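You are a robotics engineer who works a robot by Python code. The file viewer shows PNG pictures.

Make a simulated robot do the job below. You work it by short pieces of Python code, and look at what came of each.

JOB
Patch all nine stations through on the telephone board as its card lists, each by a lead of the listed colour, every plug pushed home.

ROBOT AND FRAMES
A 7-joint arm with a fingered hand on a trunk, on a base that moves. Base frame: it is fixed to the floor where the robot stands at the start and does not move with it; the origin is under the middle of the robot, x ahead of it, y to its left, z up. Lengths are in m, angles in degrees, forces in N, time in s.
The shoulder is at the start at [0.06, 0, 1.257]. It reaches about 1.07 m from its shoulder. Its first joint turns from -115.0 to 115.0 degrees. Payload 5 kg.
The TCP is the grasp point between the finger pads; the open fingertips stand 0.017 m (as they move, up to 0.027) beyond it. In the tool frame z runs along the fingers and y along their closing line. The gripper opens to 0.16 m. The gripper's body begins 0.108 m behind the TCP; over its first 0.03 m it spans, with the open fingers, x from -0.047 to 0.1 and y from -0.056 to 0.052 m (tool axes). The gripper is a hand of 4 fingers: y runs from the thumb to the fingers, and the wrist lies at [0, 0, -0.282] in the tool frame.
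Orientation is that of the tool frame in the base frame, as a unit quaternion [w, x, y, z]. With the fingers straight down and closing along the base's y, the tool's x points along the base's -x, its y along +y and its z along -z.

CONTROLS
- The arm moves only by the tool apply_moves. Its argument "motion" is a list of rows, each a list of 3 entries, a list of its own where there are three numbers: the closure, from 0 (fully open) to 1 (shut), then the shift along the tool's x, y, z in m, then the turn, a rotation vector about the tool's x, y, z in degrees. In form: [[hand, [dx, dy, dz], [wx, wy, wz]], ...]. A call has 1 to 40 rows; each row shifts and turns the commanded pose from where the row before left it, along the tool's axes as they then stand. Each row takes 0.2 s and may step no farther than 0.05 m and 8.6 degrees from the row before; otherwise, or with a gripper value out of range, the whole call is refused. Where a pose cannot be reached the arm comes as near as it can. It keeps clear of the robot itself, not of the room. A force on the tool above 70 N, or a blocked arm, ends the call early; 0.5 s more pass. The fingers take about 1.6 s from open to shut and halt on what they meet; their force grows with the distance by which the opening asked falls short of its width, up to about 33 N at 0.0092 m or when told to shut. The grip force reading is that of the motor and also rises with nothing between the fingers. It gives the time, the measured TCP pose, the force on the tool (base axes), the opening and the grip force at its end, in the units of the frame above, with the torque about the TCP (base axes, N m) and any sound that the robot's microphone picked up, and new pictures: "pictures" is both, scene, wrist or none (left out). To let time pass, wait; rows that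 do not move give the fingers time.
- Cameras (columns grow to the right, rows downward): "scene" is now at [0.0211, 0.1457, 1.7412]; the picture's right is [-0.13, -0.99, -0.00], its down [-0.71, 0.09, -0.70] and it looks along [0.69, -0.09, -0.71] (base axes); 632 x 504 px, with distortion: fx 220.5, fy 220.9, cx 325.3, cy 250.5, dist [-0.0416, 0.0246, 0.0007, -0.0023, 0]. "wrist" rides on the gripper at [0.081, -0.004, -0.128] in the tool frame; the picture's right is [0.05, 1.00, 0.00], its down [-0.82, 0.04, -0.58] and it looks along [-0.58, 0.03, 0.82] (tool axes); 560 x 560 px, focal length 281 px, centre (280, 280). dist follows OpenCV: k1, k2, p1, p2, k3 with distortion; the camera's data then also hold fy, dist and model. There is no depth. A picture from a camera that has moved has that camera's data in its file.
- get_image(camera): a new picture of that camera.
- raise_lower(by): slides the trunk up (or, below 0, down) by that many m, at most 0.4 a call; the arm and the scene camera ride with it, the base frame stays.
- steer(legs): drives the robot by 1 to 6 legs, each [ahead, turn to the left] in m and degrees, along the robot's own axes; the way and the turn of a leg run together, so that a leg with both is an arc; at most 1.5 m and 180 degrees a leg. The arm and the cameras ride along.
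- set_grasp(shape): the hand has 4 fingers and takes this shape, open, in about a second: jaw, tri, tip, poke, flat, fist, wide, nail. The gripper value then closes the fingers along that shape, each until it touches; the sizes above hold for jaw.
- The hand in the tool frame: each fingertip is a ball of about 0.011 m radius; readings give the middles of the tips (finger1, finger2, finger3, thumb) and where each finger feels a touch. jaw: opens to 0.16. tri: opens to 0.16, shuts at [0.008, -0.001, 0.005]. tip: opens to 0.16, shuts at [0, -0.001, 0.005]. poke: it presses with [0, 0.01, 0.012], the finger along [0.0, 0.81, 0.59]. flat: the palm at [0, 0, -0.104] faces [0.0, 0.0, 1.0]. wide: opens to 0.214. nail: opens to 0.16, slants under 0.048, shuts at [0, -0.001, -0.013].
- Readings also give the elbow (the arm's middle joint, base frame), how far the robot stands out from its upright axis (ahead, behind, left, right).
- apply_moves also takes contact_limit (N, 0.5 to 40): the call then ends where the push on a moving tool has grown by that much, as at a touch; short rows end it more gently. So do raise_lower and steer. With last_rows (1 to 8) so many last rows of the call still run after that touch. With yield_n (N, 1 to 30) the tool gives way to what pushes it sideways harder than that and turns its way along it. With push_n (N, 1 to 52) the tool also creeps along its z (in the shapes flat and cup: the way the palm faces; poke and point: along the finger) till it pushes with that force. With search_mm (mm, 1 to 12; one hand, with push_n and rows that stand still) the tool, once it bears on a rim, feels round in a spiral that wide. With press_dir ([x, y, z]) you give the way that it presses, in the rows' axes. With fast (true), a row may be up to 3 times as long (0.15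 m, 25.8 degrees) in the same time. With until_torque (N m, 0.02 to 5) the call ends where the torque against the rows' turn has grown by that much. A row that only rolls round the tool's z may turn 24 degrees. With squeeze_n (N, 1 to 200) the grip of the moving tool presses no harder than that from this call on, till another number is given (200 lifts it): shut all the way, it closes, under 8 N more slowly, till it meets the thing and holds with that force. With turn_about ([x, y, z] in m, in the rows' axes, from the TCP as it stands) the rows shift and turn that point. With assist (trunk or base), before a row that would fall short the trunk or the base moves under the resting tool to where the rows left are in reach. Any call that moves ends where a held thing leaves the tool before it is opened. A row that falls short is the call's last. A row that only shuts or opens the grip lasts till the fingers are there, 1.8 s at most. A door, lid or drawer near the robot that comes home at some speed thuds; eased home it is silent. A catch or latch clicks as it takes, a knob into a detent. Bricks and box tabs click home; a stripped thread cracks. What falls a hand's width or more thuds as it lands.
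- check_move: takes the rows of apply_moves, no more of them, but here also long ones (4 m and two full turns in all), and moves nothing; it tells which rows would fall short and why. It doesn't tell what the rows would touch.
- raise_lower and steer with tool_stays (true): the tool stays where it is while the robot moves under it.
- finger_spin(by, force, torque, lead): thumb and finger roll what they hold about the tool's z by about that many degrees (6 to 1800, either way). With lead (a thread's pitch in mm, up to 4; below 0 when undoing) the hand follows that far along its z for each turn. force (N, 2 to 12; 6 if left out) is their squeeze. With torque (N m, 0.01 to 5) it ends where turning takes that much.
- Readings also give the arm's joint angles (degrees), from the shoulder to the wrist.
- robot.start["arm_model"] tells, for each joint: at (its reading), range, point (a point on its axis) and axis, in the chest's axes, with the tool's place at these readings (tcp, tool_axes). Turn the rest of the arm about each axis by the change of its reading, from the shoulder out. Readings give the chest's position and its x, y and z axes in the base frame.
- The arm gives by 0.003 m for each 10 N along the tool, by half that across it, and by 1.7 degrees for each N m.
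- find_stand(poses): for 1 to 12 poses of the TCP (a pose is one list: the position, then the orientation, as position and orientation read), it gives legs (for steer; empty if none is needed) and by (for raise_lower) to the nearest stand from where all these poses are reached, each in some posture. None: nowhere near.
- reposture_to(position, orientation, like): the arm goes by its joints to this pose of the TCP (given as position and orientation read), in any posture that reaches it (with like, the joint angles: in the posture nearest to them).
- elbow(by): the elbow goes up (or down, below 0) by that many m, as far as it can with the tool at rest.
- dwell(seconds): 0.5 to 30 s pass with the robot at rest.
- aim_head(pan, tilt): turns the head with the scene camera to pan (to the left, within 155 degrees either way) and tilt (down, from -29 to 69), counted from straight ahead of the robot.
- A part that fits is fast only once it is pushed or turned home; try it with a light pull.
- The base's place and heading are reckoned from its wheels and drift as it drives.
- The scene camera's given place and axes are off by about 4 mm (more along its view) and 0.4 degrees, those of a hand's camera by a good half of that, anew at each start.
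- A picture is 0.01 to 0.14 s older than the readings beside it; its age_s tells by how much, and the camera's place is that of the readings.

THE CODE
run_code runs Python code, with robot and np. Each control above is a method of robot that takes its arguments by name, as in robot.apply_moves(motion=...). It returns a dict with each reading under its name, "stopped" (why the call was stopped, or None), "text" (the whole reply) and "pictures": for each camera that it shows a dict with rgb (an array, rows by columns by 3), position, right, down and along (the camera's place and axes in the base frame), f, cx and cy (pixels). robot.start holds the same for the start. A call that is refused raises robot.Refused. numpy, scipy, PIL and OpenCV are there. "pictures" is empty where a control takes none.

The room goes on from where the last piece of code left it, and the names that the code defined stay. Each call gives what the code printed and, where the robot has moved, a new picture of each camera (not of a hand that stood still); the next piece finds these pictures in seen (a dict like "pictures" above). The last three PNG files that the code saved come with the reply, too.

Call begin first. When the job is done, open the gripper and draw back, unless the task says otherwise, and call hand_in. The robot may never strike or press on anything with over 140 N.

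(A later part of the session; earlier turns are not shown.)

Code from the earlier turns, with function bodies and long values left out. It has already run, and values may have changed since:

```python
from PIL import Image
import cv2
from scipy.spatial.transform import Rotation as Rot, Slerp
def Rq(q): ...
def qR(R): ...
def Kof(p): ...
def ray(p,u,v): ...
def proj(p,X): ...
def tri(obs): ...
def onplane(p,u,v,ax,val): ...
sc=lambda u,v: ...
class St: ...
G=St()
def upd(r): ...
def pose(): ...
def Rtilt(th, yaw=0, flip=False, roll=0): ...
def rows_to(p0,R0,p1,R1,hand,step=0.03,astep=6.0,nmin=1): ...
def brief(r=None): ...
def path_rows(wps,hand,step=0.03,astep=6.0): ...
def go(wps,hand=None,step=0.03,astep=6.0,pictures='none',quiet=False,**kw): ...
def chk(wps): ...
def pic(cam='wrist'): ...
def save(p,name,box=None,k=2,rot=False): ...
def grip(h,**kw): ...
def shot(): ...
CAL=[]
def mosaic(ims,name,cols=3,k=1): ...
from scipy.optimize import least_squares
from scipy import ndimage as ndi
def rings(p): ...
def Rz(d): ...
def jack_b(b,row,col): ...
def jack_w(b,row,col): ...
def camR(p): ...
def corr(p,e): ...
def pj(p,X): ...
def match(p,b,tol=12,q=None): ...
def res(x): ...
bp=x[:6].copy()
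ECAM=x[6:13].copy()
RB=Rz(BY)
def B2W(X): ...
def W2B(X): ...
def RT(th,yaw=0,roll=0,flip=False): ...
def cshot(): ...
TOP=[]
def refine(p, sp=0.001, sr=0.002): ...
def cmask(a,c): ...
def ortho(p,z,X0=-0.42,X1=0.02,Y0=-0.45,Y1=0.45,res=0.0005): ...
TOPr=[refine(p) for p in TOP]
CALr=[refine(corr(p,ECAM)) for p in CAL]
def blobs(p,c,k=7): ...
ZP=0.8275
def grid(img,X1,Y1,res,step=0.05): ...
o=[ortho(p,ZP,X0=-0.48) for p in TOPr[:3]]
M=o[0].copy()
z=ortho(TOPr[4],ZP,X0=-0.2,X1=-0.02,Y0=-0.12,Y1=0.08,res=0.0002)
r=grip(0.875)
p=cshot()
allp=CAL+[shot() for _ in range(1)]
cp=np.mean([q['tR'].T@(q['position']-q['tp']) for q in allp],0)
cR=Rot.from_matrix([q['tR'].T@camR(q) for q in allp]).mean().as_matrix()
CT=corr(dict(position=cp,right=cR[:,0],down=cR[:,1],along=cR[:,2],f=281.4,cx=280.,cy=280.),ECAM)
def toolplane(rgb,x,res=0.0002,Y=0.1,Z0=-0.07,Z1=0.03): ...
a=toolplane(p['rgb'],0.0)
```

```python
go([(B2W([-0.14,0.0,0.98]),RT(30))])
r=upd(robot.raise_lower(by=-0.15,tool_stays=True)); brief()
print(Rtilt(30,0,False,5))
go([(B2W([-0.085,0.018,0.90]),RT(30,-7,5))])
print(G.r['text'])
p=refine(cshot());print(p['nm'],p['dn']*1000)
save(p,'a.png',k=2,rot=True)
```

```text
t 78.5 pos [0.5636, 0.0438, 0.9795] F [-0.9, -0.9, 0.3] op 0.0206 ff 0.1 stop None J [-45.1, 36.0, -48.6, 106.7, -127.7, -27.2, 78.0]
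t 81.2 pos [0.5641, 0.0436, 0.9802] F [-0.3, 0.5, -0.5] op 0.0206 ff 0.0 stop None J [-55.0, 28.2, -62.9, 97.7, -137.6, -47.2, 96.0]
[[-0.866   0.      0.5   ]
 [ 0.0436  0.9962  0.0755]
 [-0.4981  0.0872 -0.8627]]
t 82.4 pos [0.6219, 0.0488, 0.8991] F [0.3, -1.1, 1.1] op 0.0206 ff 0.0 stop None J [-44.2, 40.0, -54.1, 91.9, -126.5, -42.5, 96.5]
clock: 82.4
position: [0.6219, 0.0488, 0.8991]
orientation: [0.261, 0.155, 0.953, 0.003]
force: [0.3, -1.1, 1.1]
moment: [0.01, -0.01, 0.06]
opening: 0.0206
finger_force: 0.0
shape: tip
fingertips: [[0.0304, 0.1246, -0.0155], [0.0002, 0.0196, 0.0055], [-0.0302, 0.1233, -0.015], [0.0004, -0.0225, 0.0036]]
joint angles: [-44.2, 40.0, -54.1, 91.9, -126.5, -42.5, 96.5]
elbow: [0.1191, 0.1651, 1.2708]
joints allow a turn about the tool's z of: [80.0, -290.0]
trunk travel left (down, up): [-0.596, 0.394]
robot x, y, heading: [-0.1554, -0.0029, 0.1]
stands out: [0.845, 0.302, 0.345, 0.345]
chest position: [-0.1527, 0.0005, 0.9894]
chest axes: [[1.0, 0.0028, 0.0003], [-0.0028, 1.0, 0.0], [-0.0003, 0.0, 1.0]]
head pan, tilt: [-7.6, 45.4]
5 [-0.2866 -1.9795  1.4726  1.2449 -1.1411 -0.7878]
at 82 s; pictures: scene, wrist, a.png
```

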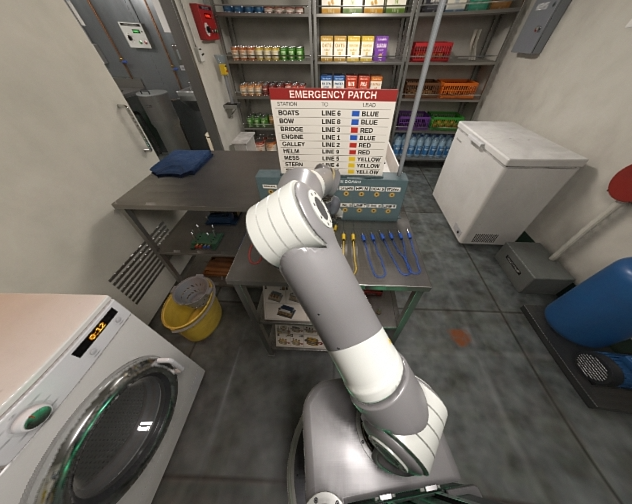

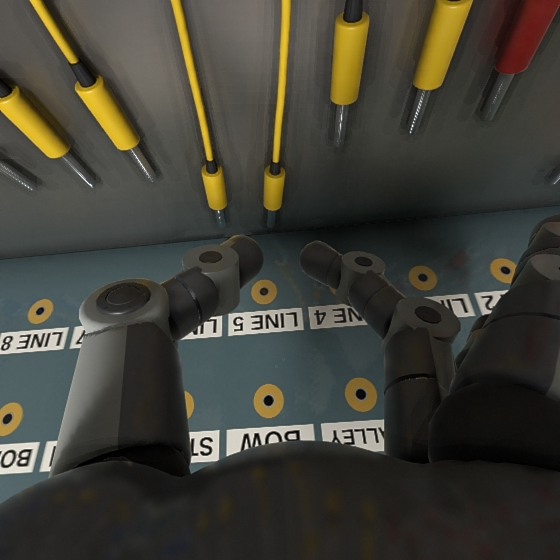

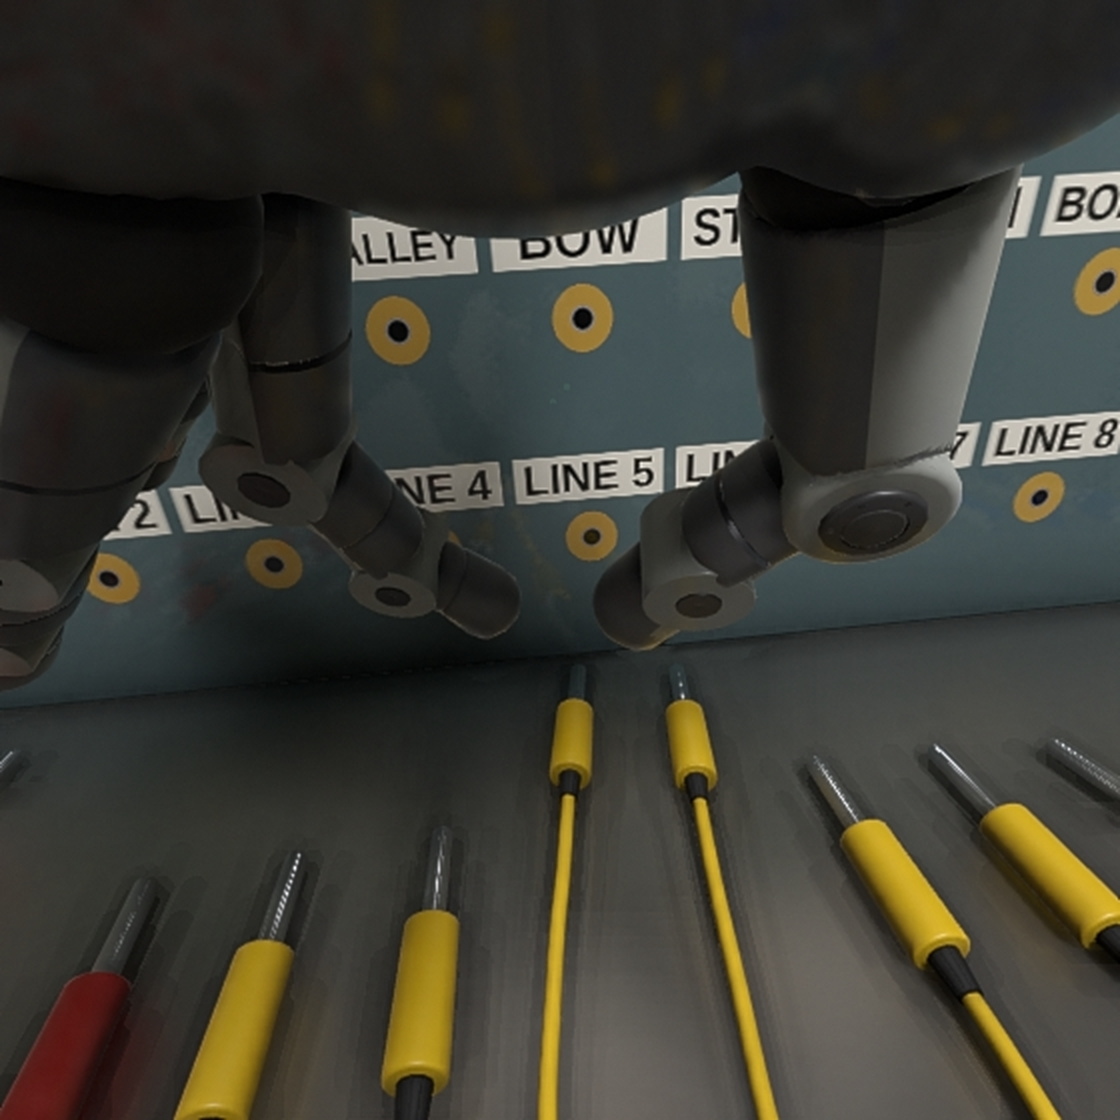

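```python
CT['position']=CT['position']+np.array([0,-0.004,0])
def chan(a,c):
    a=a.astype(np.float32);R_,G_,B_=a[...,0],a[...,1],a[...,2]
    if c=='Y': v=(R_+G_)/2-B_
    if c=='R': v=R_-(G_+B_)/2-0.0*np.maximum(G_-B_,0)-1.0*np.maximum(G_-B_-15,0)
    if c=='B': v=B_-(R_+G_)/2
    return v
PL,PR=0.032,0.007
def axis_of(yaw,pit): 
    y,t=np.radians(yaw),np.radians(pit);return np.array([np.cos(y)*np.cos(t),np.sin(y)*np.cos(t),np.sin(t)])
def cyl_pts(x,L=None,r=None,n=48,fil=0.001):
    L=PL if L is None else L;r=PR if r is None else r
    a=axis_of(x[3],x[4]);u=np.cross([0,0,1.],a);u/=np.linalg.norm(u);v=np.cross(a,u)
    t=np.linspace(0,2*np.pi,n,endpoint=False);c=np.cos(t)[:,None]*u+np.sin(t)[:,None]*v
    return np.vstack([x[:3]+s_*a+rr*c for s_,rr in [(-L/2,r-fil),(-L/2+fil,r),(L/2-fil,r),(L/2,r-fil)]])
def outline(p,x,L=None,r=None,sp=2.0):
    uv=pj(p,B2W(cyl_pts(x,L,r)));h=cv2.convexHull(uv.astype(np.float32))[:,0].astype(float)
    h=np.vstack([h,h[:1]]);d=np.r_[0,np.cumsum(np.linalg.norm(np.diff(h,axis=0),axis=1))]
    t=np.arange(0,d[-1],sp);f=lambda t:np.stack([np.interp(t%d[-1],d,h[:,0]),np.interp(t%d[-1],d,h[:,1])],1)
    q=f(t);tn=f(t+1)-f(t-1);nn=np.stack([tn[:,1],-tn[:,0]],1);nn/=np.linalg.norm(nn,axis=1)[:,None]
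    if np.mean(np.sum(nn*(q-q.mean(0)),1))<0: nn=-nn
    return q,nn
def edges(p,x,c,W,ch=None):
    ch=chan(p['rgb'],c) if ch is None else ch
    q,nn=outline(p,x);s_=np.arange(-W-2,W+2.01,0.25)
    pts=(q[:,None]+s_[None,:,None]*nn[:,None]).astype(np.float32)
    pr=cv2.remap(ch,pts[...,0],pts[...,1],cv2.INTER_LINEAR,borderMode=cv2.BORDER_REPLICATE)
    g=-ndi.gaussian_filter1d(pr,2.5,axis=1,order=1)*4
    g[:,:8]=0;g[:,-8:]=0
    j=g.argmax(1);gm=g.max(1);ii=np.arange(len(j))
    ins=pr[ii,np.maximum(j-8,0)];out=pr[ii,np.minimum(j+8,len(s_)-1)]
    ok=(gm>6)&(ins>25)&(out<0.5*ins)&(j>8)&(j<len(s_)-9)&(q.min(1)>3)&(q.max(1)<556)
    return (q+s_[j][:,None]*nn)[ok],nn[ok]
def supp(p,x,E,N,L=None,r=None):
    uv=pj(p,B2W(cyl_pts(x,L,r)));return (N@uv.T).max(1)-np.sum(N*E,1)
def hdist(p,x,E,L=None,r=None):
    uv=pj(p,B2W(cyl_pts(x,L,r)));h=uv[cv2.convexHull(uv.astype(np.float32),returnPoints=False)[:,0]]
    e=np.roll(h,-1,0)-h;n=np.stack([e[:,1],-e[:,0]],1);n/=np.linalg.norm(n,axis=1)[:,None]+1e-12
    if np.mean(np.sum(n*(h-h.mean(0)),1))<0:n=-n
    return (E@n.T-np.sum(n*h,1)).max(1)
def fitplug(ps,c,x0,sig,extra=None,Ws=(9,5,3,2)):
    if isinstance(ps,dict): ps=[ps]
    x0=np.array(x0,float);x=x0.copy();sig=np.array(sig,float);chs=[chan(p['rgb'],c) for p in ps]
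    for W in Ws:
        Es=[edges(p,x,c,W,ch)[0] for p,ch in zip(ps,chs)]
        def f(x):
            o=[hdist(p,x,E)/0.4 for p,E in zip(ps,Es) if len(E)]
            o=[np.sign(a)*np.sqrt(np.log1p((a/(W/2))**2))*(W/2)*0.6 for a in o]
            o.append((x-x0)/sig)
            if extra: o.append(extra(x))
            return np.concatenate(o)
        so=least_squares(f,x,x_scale=[1e-3]*3+[1,1],diff_step=None,max_nfev=40);x=so.x
    d=np.concatenate([hdist(p,x,E) for p,E in zip(ps,Es) if len(E)]+[np.zeros(0)])
    return x,dict(n=len(d),med=float(np.median(np.abs(d))) if len(d) else 9,Es=Es)
def draw(p,xs,name=None,half=70,k=6,ctr=None,marks=(),Es=None):
    if ctr is None: ctr=pj(p,B2W(xs[0][:3]+0.01*axis_of(*xs[0][3:5])))[0]
    u0,v0=int(ctr[0])-half,int(ctr[1])-half
    im=np.array(Image.fromarray(p['rgb']).crop((u0,v0,u0+2*half,v0+2*half)).resize((2*half*k,)*2,Image.BICUBIC))
    im=(255*(im/255.)**0.75).astype(np.uint8)
    T=lambda uv:np.round((uv-[u0,v0]+.5)*k-.5).astype(np.int32)
    for x in xs:
        for q in T(outline(p,x,sp=3)[0]): cv2.circle(im,tuple(map(int,q)),1,(0,255,0),-1)
        a=axis_of(x[3],x[4]);xp=np.r_[x[:3]+a*(PL/2+0.015),x[3:5]]
        uv=pj(p,B2W(cyl_pts(xp,0.03,0.0032,fil=0.002)));h=cv2.convexHull(T(uv))
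        for q in h[:,0]: cv2.circle(im,tuple(map(int,q)),1,(255,0,255),-1)
    for m in marks: cv2.drawMarker(im,tuple(map(int,T(pj(p,B2W(m))[0]))),(0,255,255),cv2.MARKER_CROSS,12,1)
    im=im[::-1,::-1]
    if name: Image.fromarray(im).save(name)
    return im
TSIG=[.01,.01,.0002,10,0.3]
ims=[]
for c,x0 in [('Y',[-0.0634,0.0172,ZP,-7,0]),('Y',[-0.1408,0.0596,ZP,0,0]),('Y',[-0.1293,-0.0615,ZP,0,0])]:
    x,i=fitplug(p,c,x0,TSIG);print(x,i['n'],i['med']);ims.append(draw(p,[x],half=80,k=4))
# size check over many views
for c,x0 in [('Y',[-0.0634,0.0172,ZP,-7,0]),('Y',[-0.1293,-0.0615,ZP,0,0]),('R',[-0.0828,0.224,ZP,5,0]),('B',[-0.126,-0.1883,ZP,7,0])]:
    ps=[q for q in CALr+TOPr if np.all(np.abs(pj(q,B2W(x0[:3]))[0]-[280,150])<[200,110])]
    x,i=fitplug(ps,c,x0,[.01,.01,.01,10,5])
    so=least_squares(lambda y:np.concatenate([hdist(q,y[:5],E,y[5],y[6]) for q,E in zip(ps,i['Es']) if len(E)]),np.r_[x,PL,PR],x_scale=[1e-3]*3+[1,1,1e-3,1e-3],loss='cauchy',f_scale=0.5)
    print(c,len(ps),i['med'],so.x)
mosaic(ims,'a.png')
```

```text
[-0.0644  0.0172  0.8274 -8.9987 -0.011 ] 52 0.49981955889205665
[-0.141   0.0589  0.8275  1.0206  0.0815] 106 0.3534808317223792
[-0.1297 -0.0606  0.8275  0.1129  0.0637] 63 0.033689222130190544
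Y 9 0.25600513231609057 [-0.064   0.0173  0.8273 -8.9998  0.1461  0.0333  0.0065]
Y 7 0.40223813533025776 [-0.1292 -0.0613  0.8271 -0.3537  1.2266  0.0322  0.0065]
R 5 0.2730784291605062 [-0.0833  0.224   0.827   6.6463  0.9834  0.0331  0.0066]
B 7 0.4728517837949653 [-0.1261 -0.1883  0.8271  8.2043  1.8558  0.0328  0.0066]
at 82 s; pictures: a.png
```

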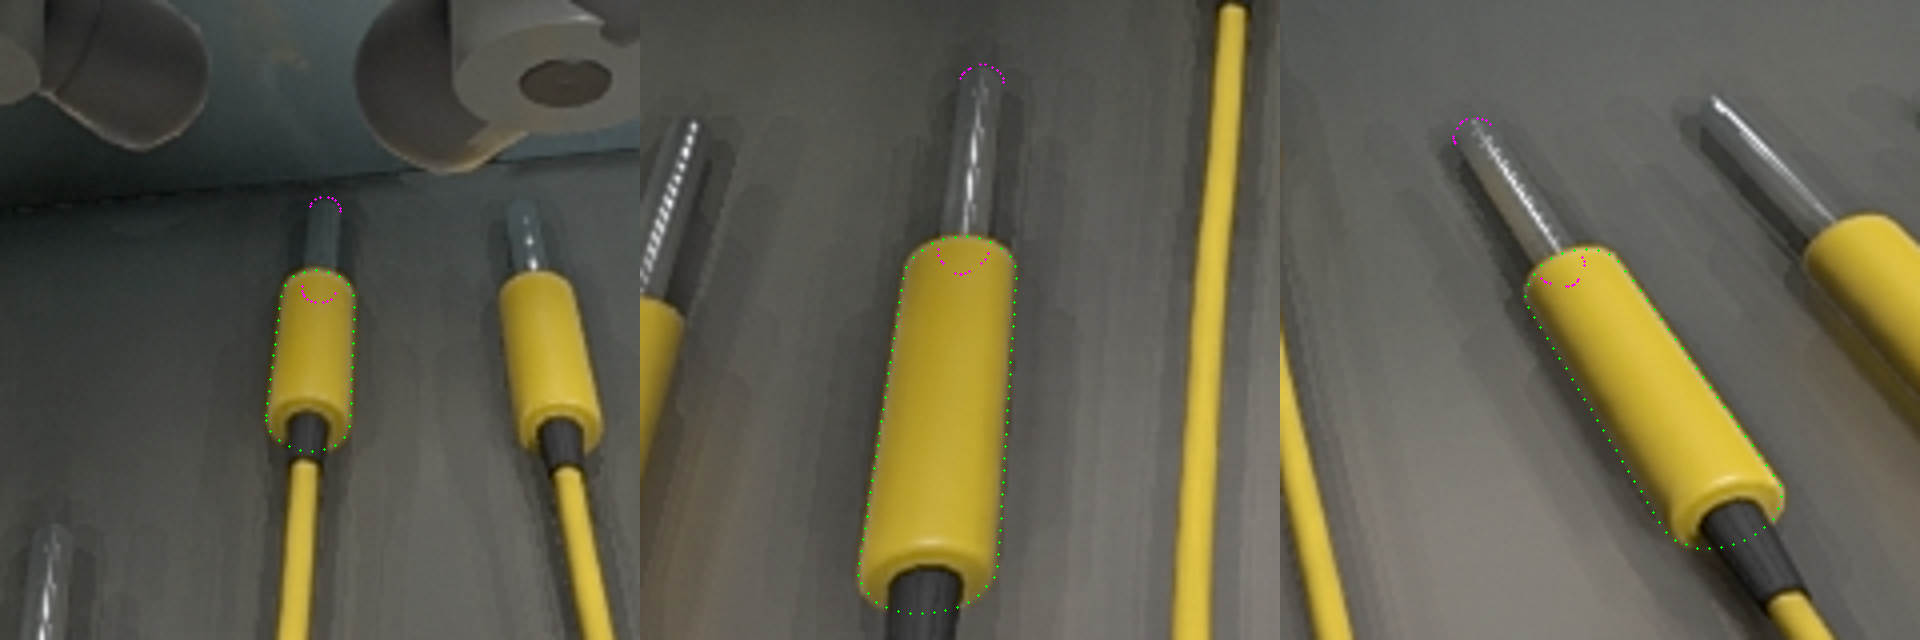

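```python
PL,PR,ZP,ZT=0.033,0.0066,0.8272,0.8205
PIN=np.array([0,-0.0015,0.0047])
def vispose(p):
    R=camR(p)@camR(CT).T;R=Rot.from_matrix(R).as_matrix();return p['position']-R@CT['position'],R
def meas():
    p,R=pose();return p+R@np.array([0,0.004,0])+G.off,R
G.off=np.zeros(3)
def look(sp=.001):
    p=refine(cshot(),sp=sp);G.C=vispose(p);G.p=p
    if p['nm']>=3: G.off=G.off+0.5*(G.C[0]-meas()[0])
    return p
def pinchB(C=None):
    C=C or G.C;return W2B(C[0]+C[1]@PIN)
def mv(wps,hand=None,step=0.03,astep=6.0,quiet=True,tail=0,**kw):
    # waypoints: (pinch point in board frame, R or None)
    if hand is None: hand=G.hand
    G.hand=hand;p,R=G.C;rows=[]
    for (P_,R1) in wps:
        R1=R if R1 is None else R1;p1=B2W(P_)-R1@PIN
        rows+=rows_to(p,R,p1,R1,hand,step,astep);p,R=p1,R1
    rows+=[[float(hand),[0,0,0],[0,0,0]]]*tail
    while rows:
        ch,rows=rows[:40],rows[40:]
        r=upd(robot.apply_moves(motion=ch,**kw))
        if r['stopped']: break
    if r['stopped']: G.C=meas()
    else:
        G.C=(p,R)
        e=np.linalg.norm(meas()[0]-p)
        if e>0.006: print('OFF by',meas()[0]-p);G.C=meas()
    if not quiet or r['stopped']: st()
    return r
def rel(d,**kw): return mv([(pinchB()+np.array(d,float),None)],**kw)
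def FB(r=None):
    r=r or G.r;return np.array(r.get('mean force',r['force']))@RB
def st():
    r=G.r;print('t',r['clock'],'pinch',pinchB().round(4),'meas',pinchB(meas()).round(4),'F',FB().round(1),'op',r['opening'],'ff',r['finger_force'],'stop',r['stopped'],{k:r[k] for k in r if 'sound' in k or 'touch' in k or 'hear' in k})
p=look();print(pinchB(),G.off)
x,i=fitplug(p,'Y',[-0.0634,0.0172,ZP,-7,0],TSIG);print(x)
GB=0.007
def gpt(x,z): g=x[:3]-GB*axis_of(x[3],0);g[2]=z;return g
mv([(gpt(x,0.852),RT(30,x[3],5))],step=0.02,quiet=False)
p=look();x,i=fitplug(p,'Y',x,TSIG);print(p['nm'],x,pinchB())
a=draw(p,[x],half=100,k=4)
mv([(gpt(x,0.846),None)])
mv([(gpt(x,0.828),None)],step=0.002,contact_limit=3,quiet=False)
print(G.r['text'])
p=look();x2,i=fitplug(p,'Y',x,TSIG);print(p['nm'],x2,pinchB())
mosaic([a,draw(p,[x2],half=100,k=4)],'a.png',cols=2)
```

```text
[-0.0826  0.0198  0.895 ] [ 0.0002  0.0005 -0.0001]
[-0.0642  0.0173  0.8273 -9.0585  0.0806]
t 83.5 pinch [-0.0712  0.0184  0.852 ] meas [-0.0718  0.0178  0.8535] F [ 0.8 -0.3 -0.3] op 0.0206 ff 0.1 stop None {}
3 [-0.0652  0.0175  0.8273 -8.7702  0.1195] [-0.0731  0.0183  0.8526]
t 85.9 pinch [-0.0712  0.0197  0.838 ] meas [-0.0712  0.0197  0.838 ] F [-0.7  0.4  1.2] op 0.0194 ff 0.0 stop stopped in row 7: the force on the tool changed by as much as was asked; the commanded pose now lies on the row's line, as far along as the tool got {'touch': [None, None, None, [0.0077, -0.0253, 0.0195]]}
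clock: 85.9
position: [0.6339, 0.0469, 0.8424]
orientation: [0.26, 0.168, 0.951, -0.002]
force: [-0.6, 0.5, 1.2]
moment: [-0.04, 0.0, 0.01]
opening: 0.0194
finger_force: 0.0
shape: tip
fingertips: [[0.0304, 0.1246, -0.0155], [0.0002, 0.0196, 0.0055], [-0.0302, 0.1233, -0.015], [0.0004, -0.0221, 0.0046]]
touch: [-, -, -, [0.0077, -0.0253, 0.0195]]
joint angles: [-41.5, 45.4, -50.9, 91.7, -122.9, -37.6, 93.9]
elbow: [0.1465, 0.1722, 1.244]
joints allow a turn about the tool's z of: [80.0, -290.0]
trunk travel left (down, up): [-0.599, 0.391]
robot x, y, heading: [-0.1554, -0.0029, 0.1]
stands out: [0.86, 0.302, 0.345, 0.345]
chest position: [-0.1526, 0.0006, 0.9894]
chest axes: [[1.0, 0.0028, 0.0001], [-0.0028, 1.0, -0.0002], [-0.0001, 0.0002, 1.0]]
head pan, tilt: [-7.6, 45.4]
stopped in row 7: the force on the tool changed by as much as was asked; the commanded pose now lies on the row's line, as far along as the tool got
3 [-0.065   0.0174  0.8273 -9.018   0.1639] [-0.0711  0.0192  0.8378]
at 86 s; pictures: scene, wrist, a.png
```

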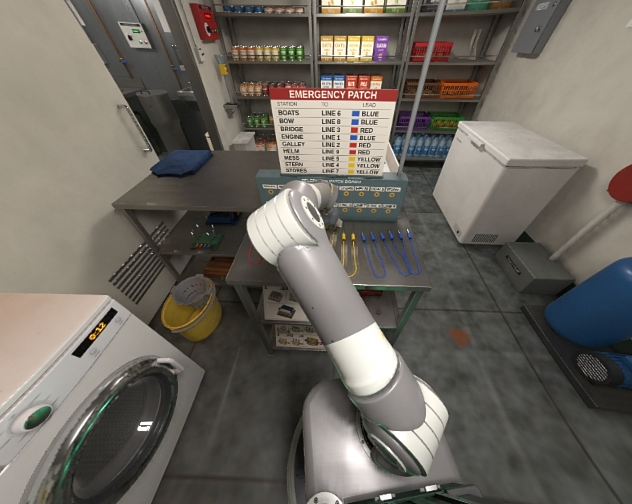

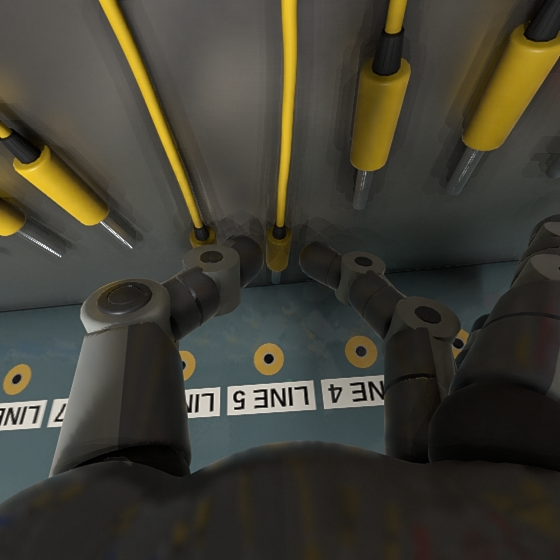

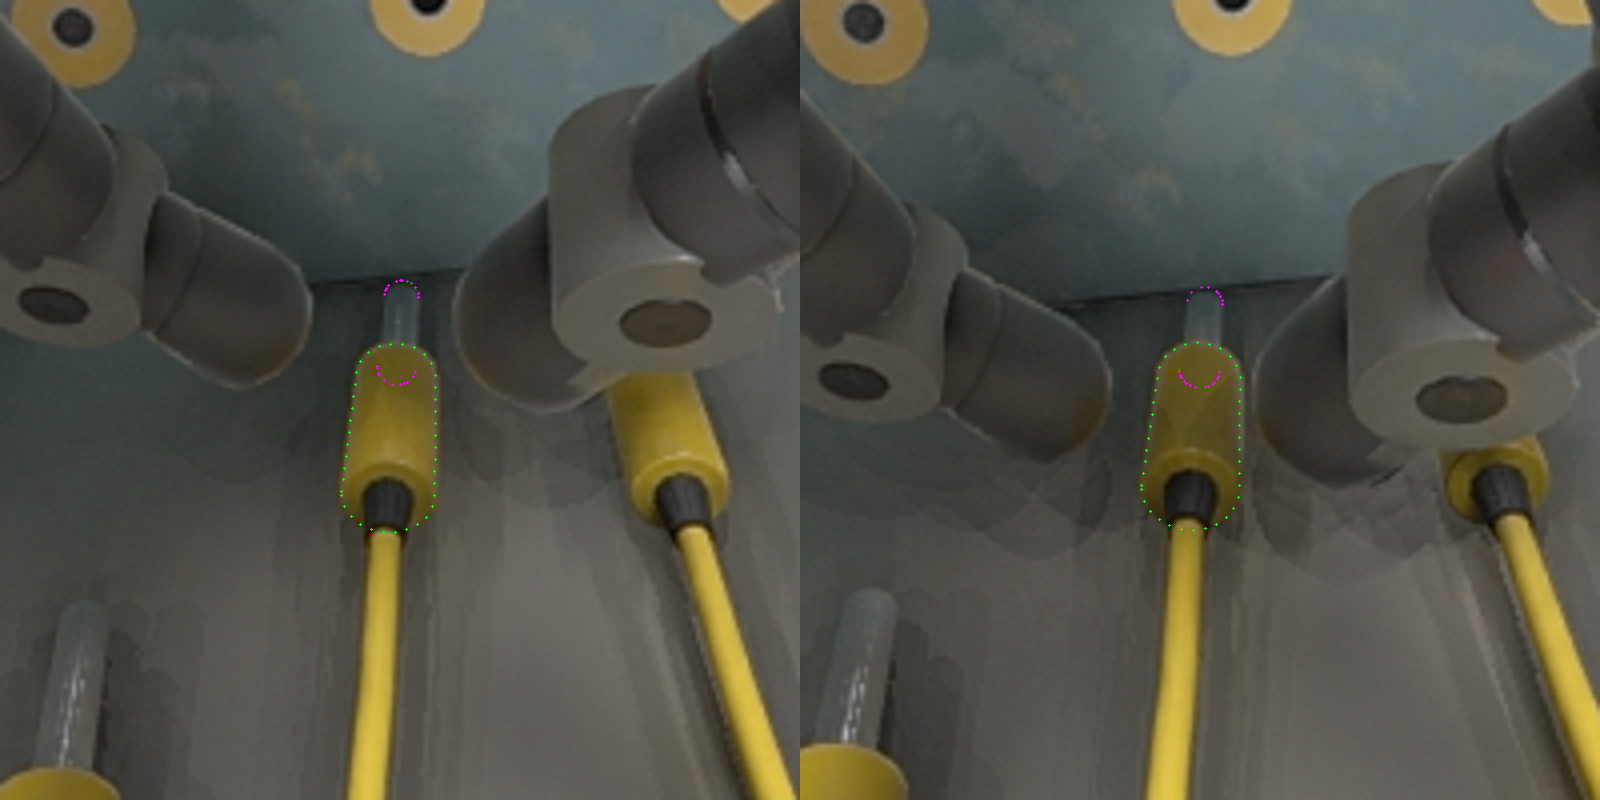

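```python
rel([0,0,0.0003])
r=grip(1.0,squeeze_n=6);st();print(r['fingertips'])
p=look();x2,i=fitplug(p,'Y',x,TSIG);print(p['nm'],x2,pinchB())
a=draw(p,[x2],half=70,k=6)
rel([0,0,0.012],step=0.004);st();print(G.r['fingertips'])
p=look();x3,i=fitplug(p,'Y',x2+[0,0,0.012,0,0],[.003,.003,.005,5,10]);print(p['nm'],x3,pinchB())
mosaic([a,draw(p,[x3],half=70,k=6)],'a.png',cols=2)
```

```text
t 88.2 pinch [-0.0711  0.0192  0.8381] meas [-0.0701  0.0194  0.8389] F [ 0.1 -0.3  0.9] op 0.0031 ff 5.0 stop None {'touch': [None, [0.0031, 0.0036, 0.0119], None, [0.0035, -0.0049, 0.0103]]}
[[0.0296, 0.1083, -0.002], [0.0004, 0.0096, 0.0049], [-0.0303, 0.108, -0.0023], [0.0002, -0.0129, 0.0041]]
2 [-0.0647  0.0192  0.8273 -8.0999  0.1375] [-0.0699  0.0194  0.8386]
t 89.3 pinch [-0.0711  0.0191  0.8458] meas [-0.0711  0.0191  0.8458] F [-0.4 -1.  -0.3] op 0.0 ff 5.7 stop stopped in row 3: the held thing left the tool; the commanded pose is now the measured one {}
t 89.3 pinch [-0.0711  0.0191  0.8458] meas [-0.0711  0.0191  0.8458] F [-0.4 -1.  -0.3] op 0.0 ff 5.7 stop stopped in row 3: the held thing left the tool; the commanded pose is now the measured one {}
[[0.03, 0.1227, -0.0137], [0.0001, 0.0101, 0.0059], [-0.0305, 0.1229, -0.0137], [0.0, -0.0109, 0.0041]]
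3 [-0.0652  0.0165  0.8372 -8.4812  3.9098] [-0.0708  0.0198  0.8455]
at 89 s; pictures: scene, wrist, a.png
```

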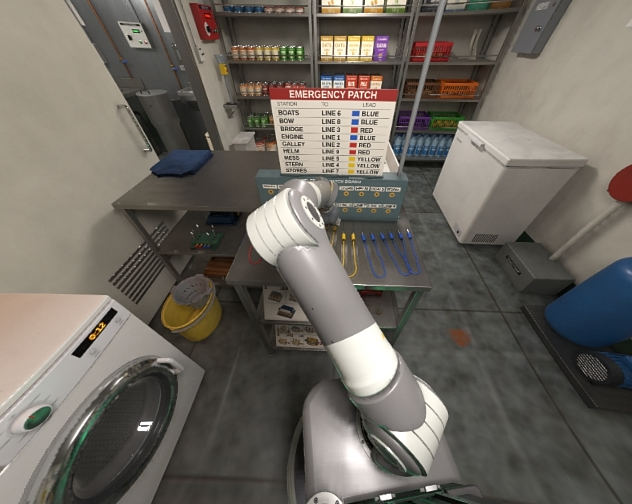

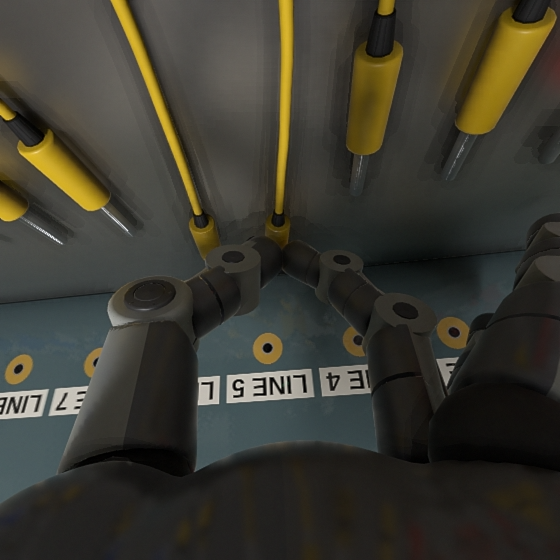

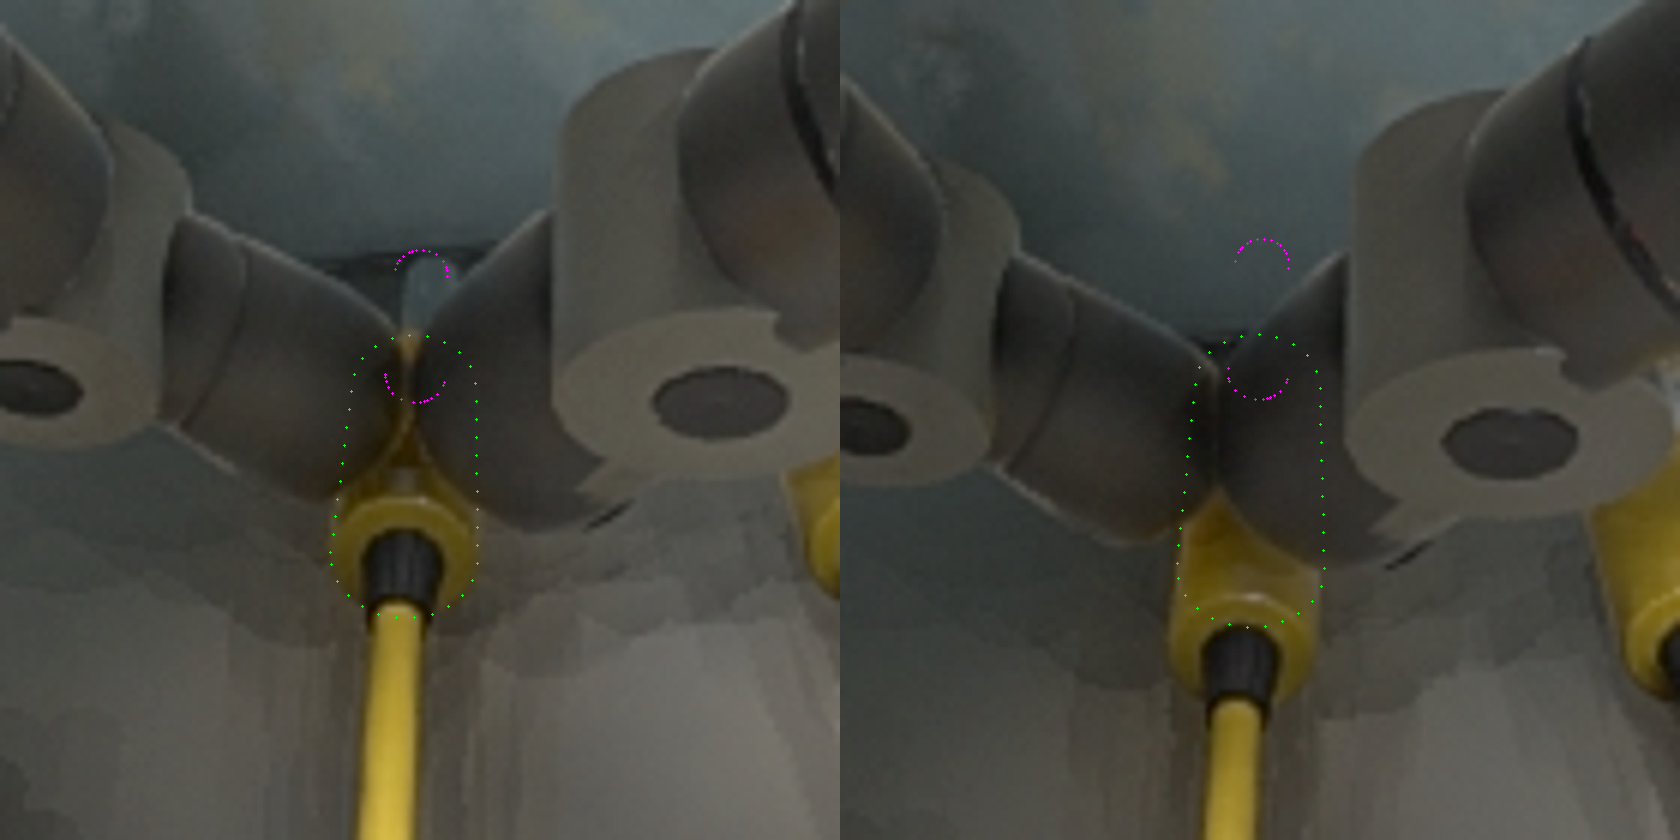

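```python
mv([([-0.10,0.02,0.90],None),([-0.14,0.0,1.1],RT(40))])
r=upd(robot.set_grasp(shape='nail'))
ims=[]
for h in (0.75,0.85,0.92):
    r=grip(h,squeeze_n=200);r=grip(h);print(h,r['opening'],r['fingertips'])
    p=look()
    a=toolplane(p['rgb'],0.008,Z0=-0.07,Z1=0.02)
    for t in (r['fingertips'][1],r['fingertips'][3]): cv2.circle(a,(int((0.1-t[1])/.0002),int((t[2]+.07)/.0002)),55,(255,0,0),1)
    ims.append(a)
    if h==0.85: save(p,'b.png',box=(160,200,400,340),k=6,rot=True)
Image.fromarray(np.vstack(ims)).save('a.png')
```

```text
0.75 0.039 [[0.0304, 0.1225, -0.0135], [0.0005, 0.0297, -0.0116], [-0.0294, 0.1227, -0.0129], [0.0003, -0.0336, -0.0144]]
0.85 0.0251 [[0.0299, 0.1242, -0.014], [-0.0003, 0.0227, -0.0118], [-0.0309, 0.1246, -0.0149], [0.0, -0.0255, -0.0137]]
0.92 0.0126 [[0.0302, 0.1229, -0.0137], [0.0, 0.0171, -0.0121], [-0.0309, 0.1246, -0.0149], [0.0002, -0.0194, -0.0135]]
at 100 s; pictures: scene, wrist, b.png, a.png
```

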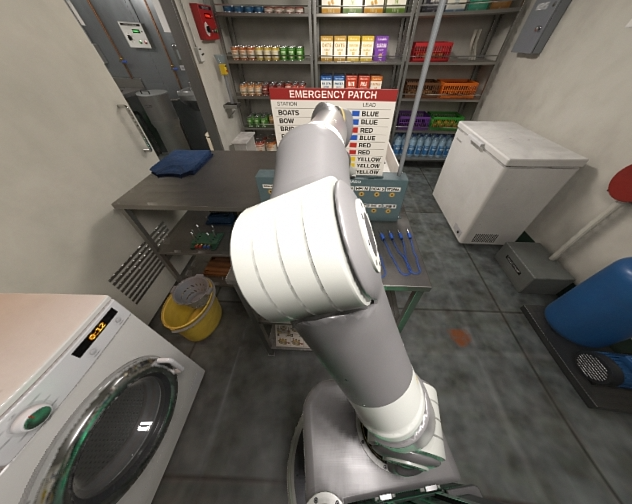

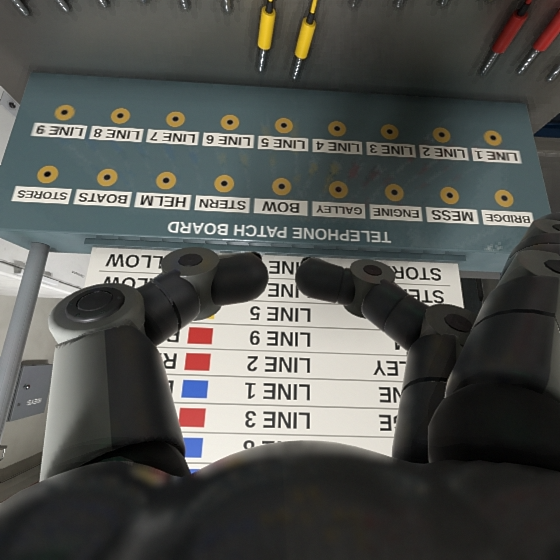

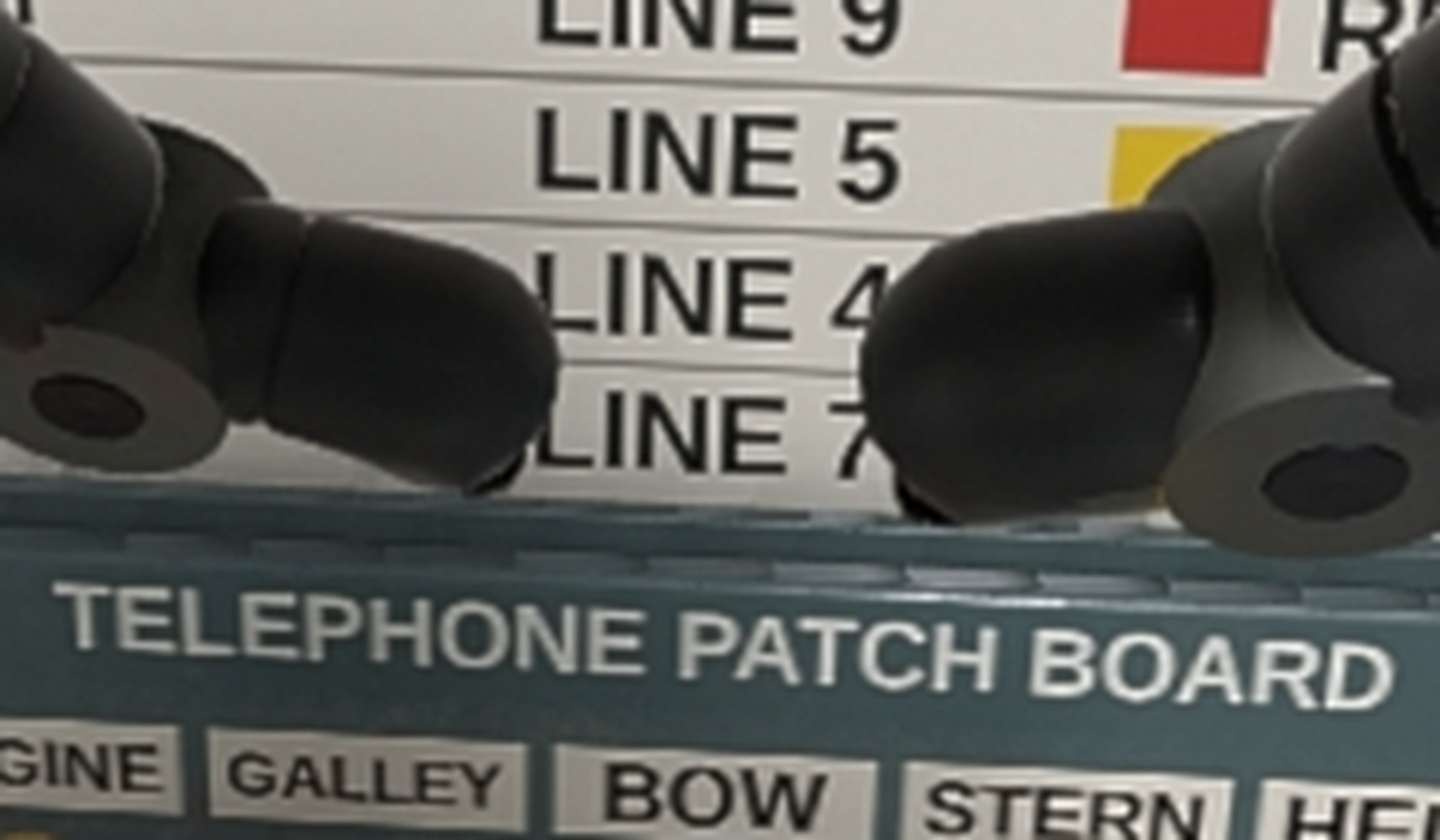

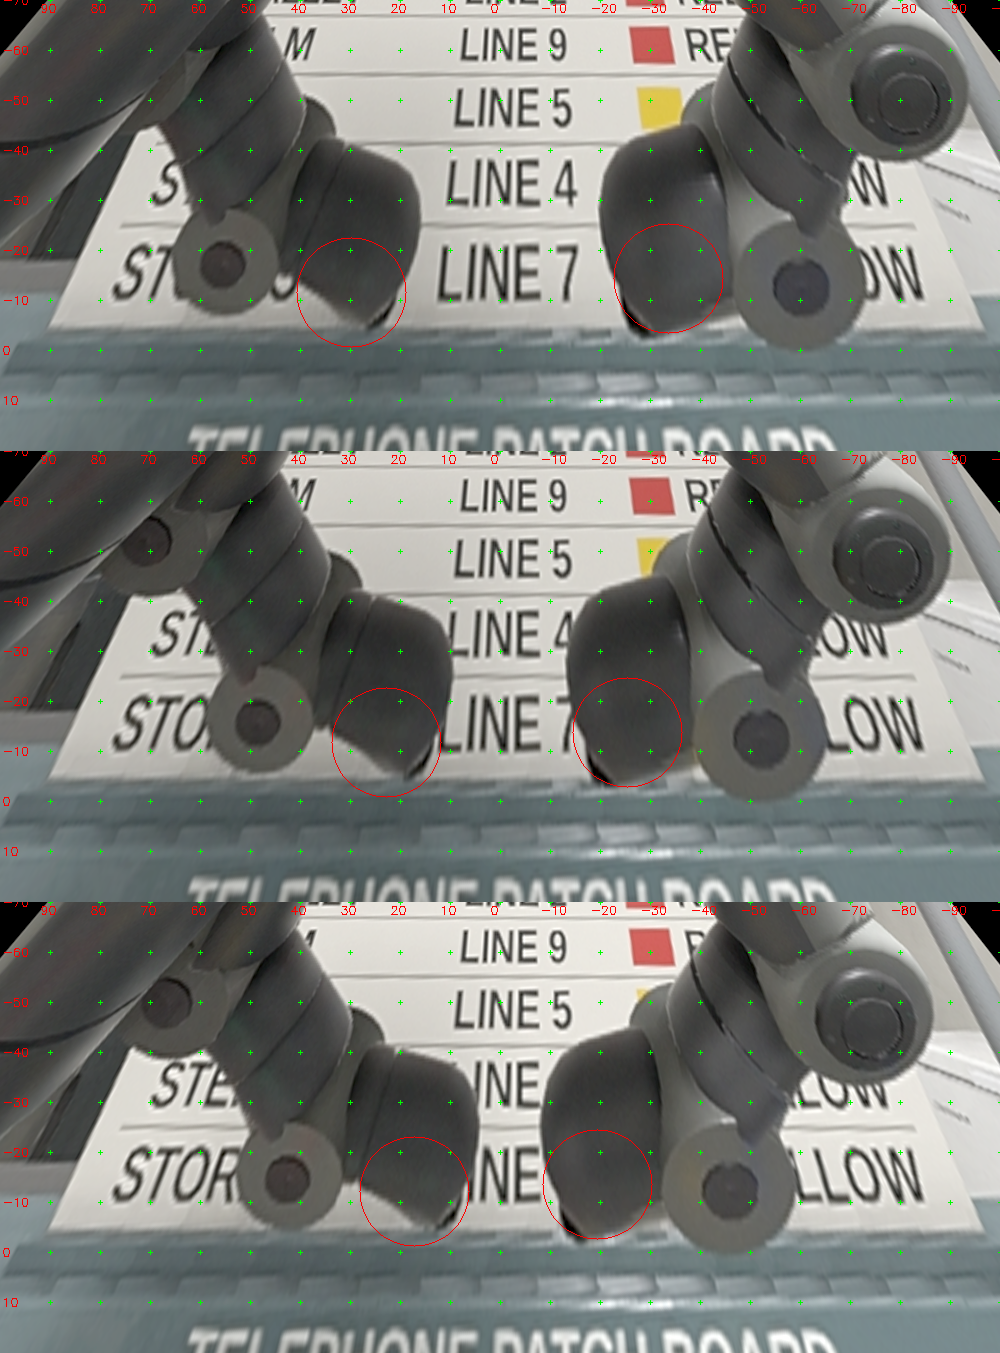

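```python
PINS={'tip':np.array([0,-0.0015,0.0047]),'nail':np.array([0,-0.0015,-0.0127])}
def shape(sh,h=None):
    global PIN
    upd(robot.set_grasp(shape=sh));G.hand=0.0;PIN=PINS[sh];G.shape=sh
    if h is not None: grip(h)
PIN=PINS['nail'];G.shape='nail'
grip(0.86)
def tipsB():
    p,R=meas();return [W2B(p+R@np.array(t)) for t in G.r['fingertips']]
def touchtest(th,roll,X=-0.335,Y=0.235):
    mv([([X,Y,0.862],RT(th,0,roll))]);mv([([X,Y,0.846],None)])
    r=mv([([X,Y,0.826],None)],step=0.002,contact_limit=3)
    p,R=meas();t=tipsB()
    print('==',G.shape,th,roll,'finger/thumb/f1 centre heights',[round(1000*(t[k][2]-ZT),1) for k in (1,3,0)],'tips',r['fingertips'][1],r['fingertips'][3],'touch',[None if q is None else (q,round(1000*(W2B(p+R@np.array(q))[2]-ZT),1)) for q in r.get('touch',[])])
    mv([([X,Y,0.862],None)])
mv([([-0.2,0.1,0.98],RT(20)),([-0.335,0.235,0.90],RT(0))])
touchtest(0,0);touchtest(0,4);touchtest(15,6)
mv([([-0.335,0.235,0.90],RT(0))]);shape('tip',0.86)
touchtest(0,0);touchtest(0,-4);touchtest(0,5);touchtest(15,0)
```

```text
t 108.8 pinch [-0.3368  0.2367  0.8319] meas [-0.3368  0.2367  0.8319] F [-0.5  0.   0.3] op 0.0207 ff 0.1 stop stopped in row 10: the force on the tool changed by as much as was asked; the commanded pose now lies on the row's line, as far along as the tool got {'touch': [None, None, None, [-0.0002, -0.0229, -0.0004]]}
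== nail 0 0 finger/thumb/f1 centre heights [np.float64(10.5), np.float64(12.8), np.float64(13.1)] tips [-0.0005, 0.0215, -0.0118] [-0.0004, -0.0242, -0.0141] touch [None, None, None, ([-0.0002, -0.0229, -0.0004], np.float64(-0.9))]
t 113.2 pinch [-0.3344  0.2343  0.8334] meas [-0.3344  0.2343  0.8334] F [ 1.3 -0.5  0.9] op 0.023 ff 0.0 stop stopped in row 9: the force on the tool changed by as much as was asked; the commanded pose now lies on the row's line, as far along as the tool got {'touch': [None, None, None, [0.0001, -0.0262, -0.001]]}
== nail 0 4 finger/thumb/f1 centre heights [np.float64(13.5), np.float64(12.8), np.float64(22.9)] tips [-0.0005, 0.0215, -0.0118] [-0.0004, -0.0242, -0.0141] touch [None, None, None, ([0.0001, -0.0262, -0.001], np.float64(-0.4))]
t 117.4 pinch [-0.3342  0.2359  0.8352] meas [-0.3342  0.2359  0.8352] F [-0.1  0.2  0.8] op 0.0229 ff 0.0 stop stopped in row 7: the force on the tool changed by as much as was asked; the commanded pose now lies on the row's line, as far along as the tool got {'touch': [None, None, None, [0.0073, -0.0244, -0.002]]}
== nail 15 6 finger/thumb/f1 centre heights [np.float64(16.5), np.float64(13.8), np.float64(22.3)] tips [-0.0005, 0.0215, -0.0118] [-0.0003, -0.0239, -0.0142] touch [None, None, None, ([0.0073, -0.0244, -0.002], np.float64(0.0))]
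t 126.8 pinch [-0.3363  0.2347  0.8336] meas [-0.3363  0.2347  0.8336] F [0.  0.5 0.8] op 0.0227 ff 0.1 stop stopped in row 8: the force on the tool changed by as much as was asked; the commanded pose now lies on the row's line, as far along as the tool got {'touch': [None, None, None, [0.0049, -0.0276, 0.0193]]}
== tip 0 0 finger/thumb/f1 centre heights [np.float64(11.8), np.float64(14.1), np.float64(31.8)] tips [-0.0007, 0.0206, 0.006] [0.0, -0.0242, 0.0038] touch [None, None, None, ([0.0049, -0.0276, 0.0193], np.float64(-1.4))]
t 130.9 pinch [-0.3349  0.2354  0.8352] meas [-0.3349  0.2354  0.8352] F [ 0.1 -0.4  1.3] op 0.0236 ff 0.1 stop stopped in row 8: the force on the tool changed by as much as was asked; the commanded pose now lies on the row's line, as far along as the tool got {'touch': [None, [-0.0011, 0.0204, 0.0179], None, None]}
== tip 0 -4 finger/thumb/f1 centre heights [np.float64(11.8), np.float64(17.2), np.float64(24.5)] tips [-0.0001, 0.0226, 0.0058] [0.0, -0.0242, 0.0038] touch [None, ([-0.0011, 0.0204, 0.0179], np.float64(-0.1)), None, None]
t 135.2 pinch [-0.3341  0.2351  0.836 ] meas [-0.3341  0.2351  0.836 ] F [-0.1  0.5  0.3] op 0.0237 ff 0.0 stop stopped in row 7: the force on the tool changed by as much as was asked; the commanded pose now lies on the row's line, as far along as the tool got {'touch': [None, None, None, [0.0016, -0.0257, 0.019]]}
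== tip 0 5 finger/thumb/f1 centre heights [np.float64(15.4), np.float64(14.3), np.float64(45.8)] tips [-0.0005, 0.0205, 0.0068] [0.0, -0.0242, 0.0038] touch [None, None, None, ([0.0016, -0.0257, 0.019], np.float64(-0.9))]
t 139.5 pinch [-0.3355  0.2342  0.8356] meas [-0.3355  0.2342  0.8356] F [ 0.  -0.2  1. ] op 0.0225 ff 0.0 stop stopped in row 8: the force on the tool changed by as much as was asked; the commanded pose now lies on the row's line, as far along as the tool got {'touch': [None, None, None, [0.0078, -0.0274, 0.0185]]}
== tip 15 0 finger/thumb/f1 centre heights [np.float64(13.2), np.float64(16.0), np.float64(25.7)] tips [-0.0005, 0.0205, 0.0068] [0.0001, -0.0234, 0.0037] touch [None, None, None, ([0.0078, -0.0274, 0.0185], np.float64(-0.3))]
at 140 s; pictures: scene, wrist
```

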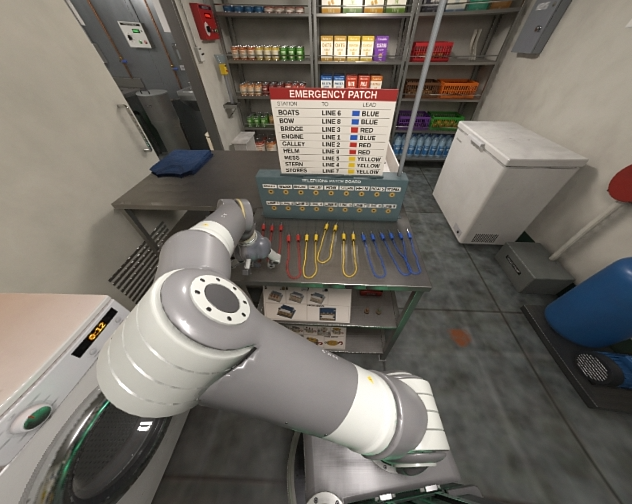

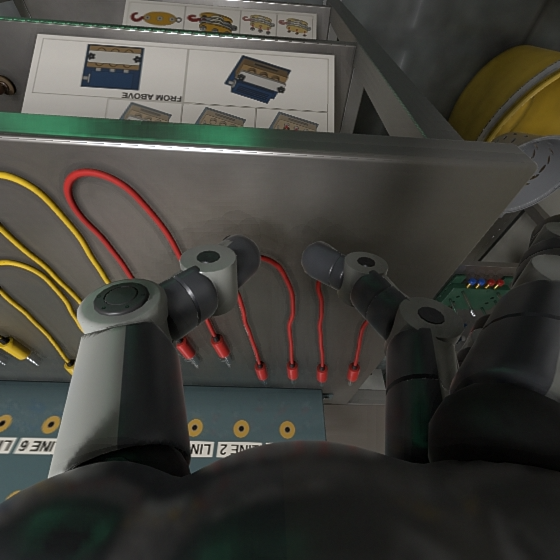

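```python
mv([([-0.3,0.2,0.92],RT(15)),([-0.12,0.03,0.92],RT(15))]);print(G.r['joint angles'],G.r['elbow'])
for sq in (6,12,200):
    r=grip(1.0,squeeze_n=sq);print(sq,r['clock'],r['opening'],r['finger_force'],r['fingertips'])
    r=upd(robot.dwell(seconds=1));print('   ',r['opening'],r['finger_force'],r['fingertips'])
    r=grip(0.87);print('  open',r['opening'],r['fingertips'])
p=look();x,i=fitplug(p,'Y',[-0.0647,0.0185,ZP,-8,0],TSIG);print(p['nm'],x)
mv([(gpt(x,0.856),RT(12,x[3],-1))],step=0.02,quiet=False)
p=look();x,i=fitplug(p,'Y',x,TSIG);print(p['nm'],x,pinchB())
a=draw(p,[x],half=100,k=4)
mv([(gpt(x,0.846),None)])
mv([(gpt(x,0.828),None)],step=0.002,contact_limit=4,quiet=False)
p=look();x2,i=fitplug(p,'Y',x,TSIG);print(p['nm'],x2,pinchB())
mosaic([a,draw(p,[x2],half=100,k=4)],'a.png',cols=2)
```

```text
[-43.0, 44.2, -59.4, 79.9, -119.3, -73.3, 102.0] [0.1385, 0.1688, 1.2524]
6 144.5 0.0001 6.3 [[0.0296, 0.1149, -0.0057], [0.0004, 0.0077, 0.0062], [-0.0299, 0.1112, -0.0038], [0.0004, -0.0108, 0.0038]]
    0.0001 6.0 [[0.0295, 0.0977, 0.0029], [0.0004, 0.0077, 0.0062], [-0.03, 0.1062, -0.0001], [0.0004, -0.0108, 0.0038]]
  open 0.0207 [[0.0299, 0.1255, -0.0144], [0.0006, 0.0207, 0.0055], [-0.0305, 0.123, -0.0134], [-0.0002, -0.0237, 0.0042]]
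12 148.4 0.0 12.1 [[0.0294, 0.1182, -0.0089], [0.0001, 0.0073, 0.006], [-0.0304, 0.1152, -0.0052], [-0.0001, -0.0099, 0.0034]]
    0.0 12.0 [[0.0301, 0.0976, 0.0034], [0.0001, 0.0073, 0.006], [-0.0291, 0.1054, 0.0004], [-0.0001, -0.0099, 0.0034]]
  open 0.0203 [[0.0303, 0.1253, -0.0143], [-0.0002, 0.0213, 0.0065], [-0.0298, 0.1223, -0.0131], [-0.0001, -0.0232, 0.0038]]
200 152.4 0.0 32.9 [[0.0301, 0.1175, -0.0103], [0.0003, 0.006, 0.0063], [-0.0302, 0.1179, -0.0091], [0.0006, -0.0096, 0.003]]
    0.0 33.9 [[0.0303, 0.0963, 0.0038], [0.0008, 0.0072, 0.0059], [-0.0299, 0.0989, 0.0034], [0.0002, -0.0092, 0.0033]]
  open 0.0207 [[0.0297, 0.1255, -0.0151], [0.0003, 0.0199, 0.0058], [-0.0295, 0.1237, -0.0138], [-0.0004, -0.023, 0.004]]
5 [-0.0647  0.0176  0.8272 -8.8622  0.0192]
t 155.9 pinch [-0.0716  0.0186  0.856 ] meas [-0.071   0.0199  0.8577] F [ 0.1  0.6 -0.8] op 0.0209 ff 0.1 stop None {}
2 [-0.0645  0.0175  0.8273 -9.0344  0.0833] [-0.0717  0.0193  0.8575]
t 158.7 pinch [-0.0705  0.0192  0.8353] meas [-0.0705  0.0192  0.8353] F [-0.7 -0.9  1.1] op 0.0209 ff 0.1 stop stopped in row 8: the force on the tool changed by as much as was asked; the commanded pose now lies on the row's line, as far along as the tool got {'touch': [None, [0.0063, 0.0196, 0.0192], None, None]}
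2 [-0.0648  0.0179  0.8273 -9.0576  0.1868] [-0.0716  0.0189  0.8353]
at 159 s; pictures: scene, wrist, a.png
```

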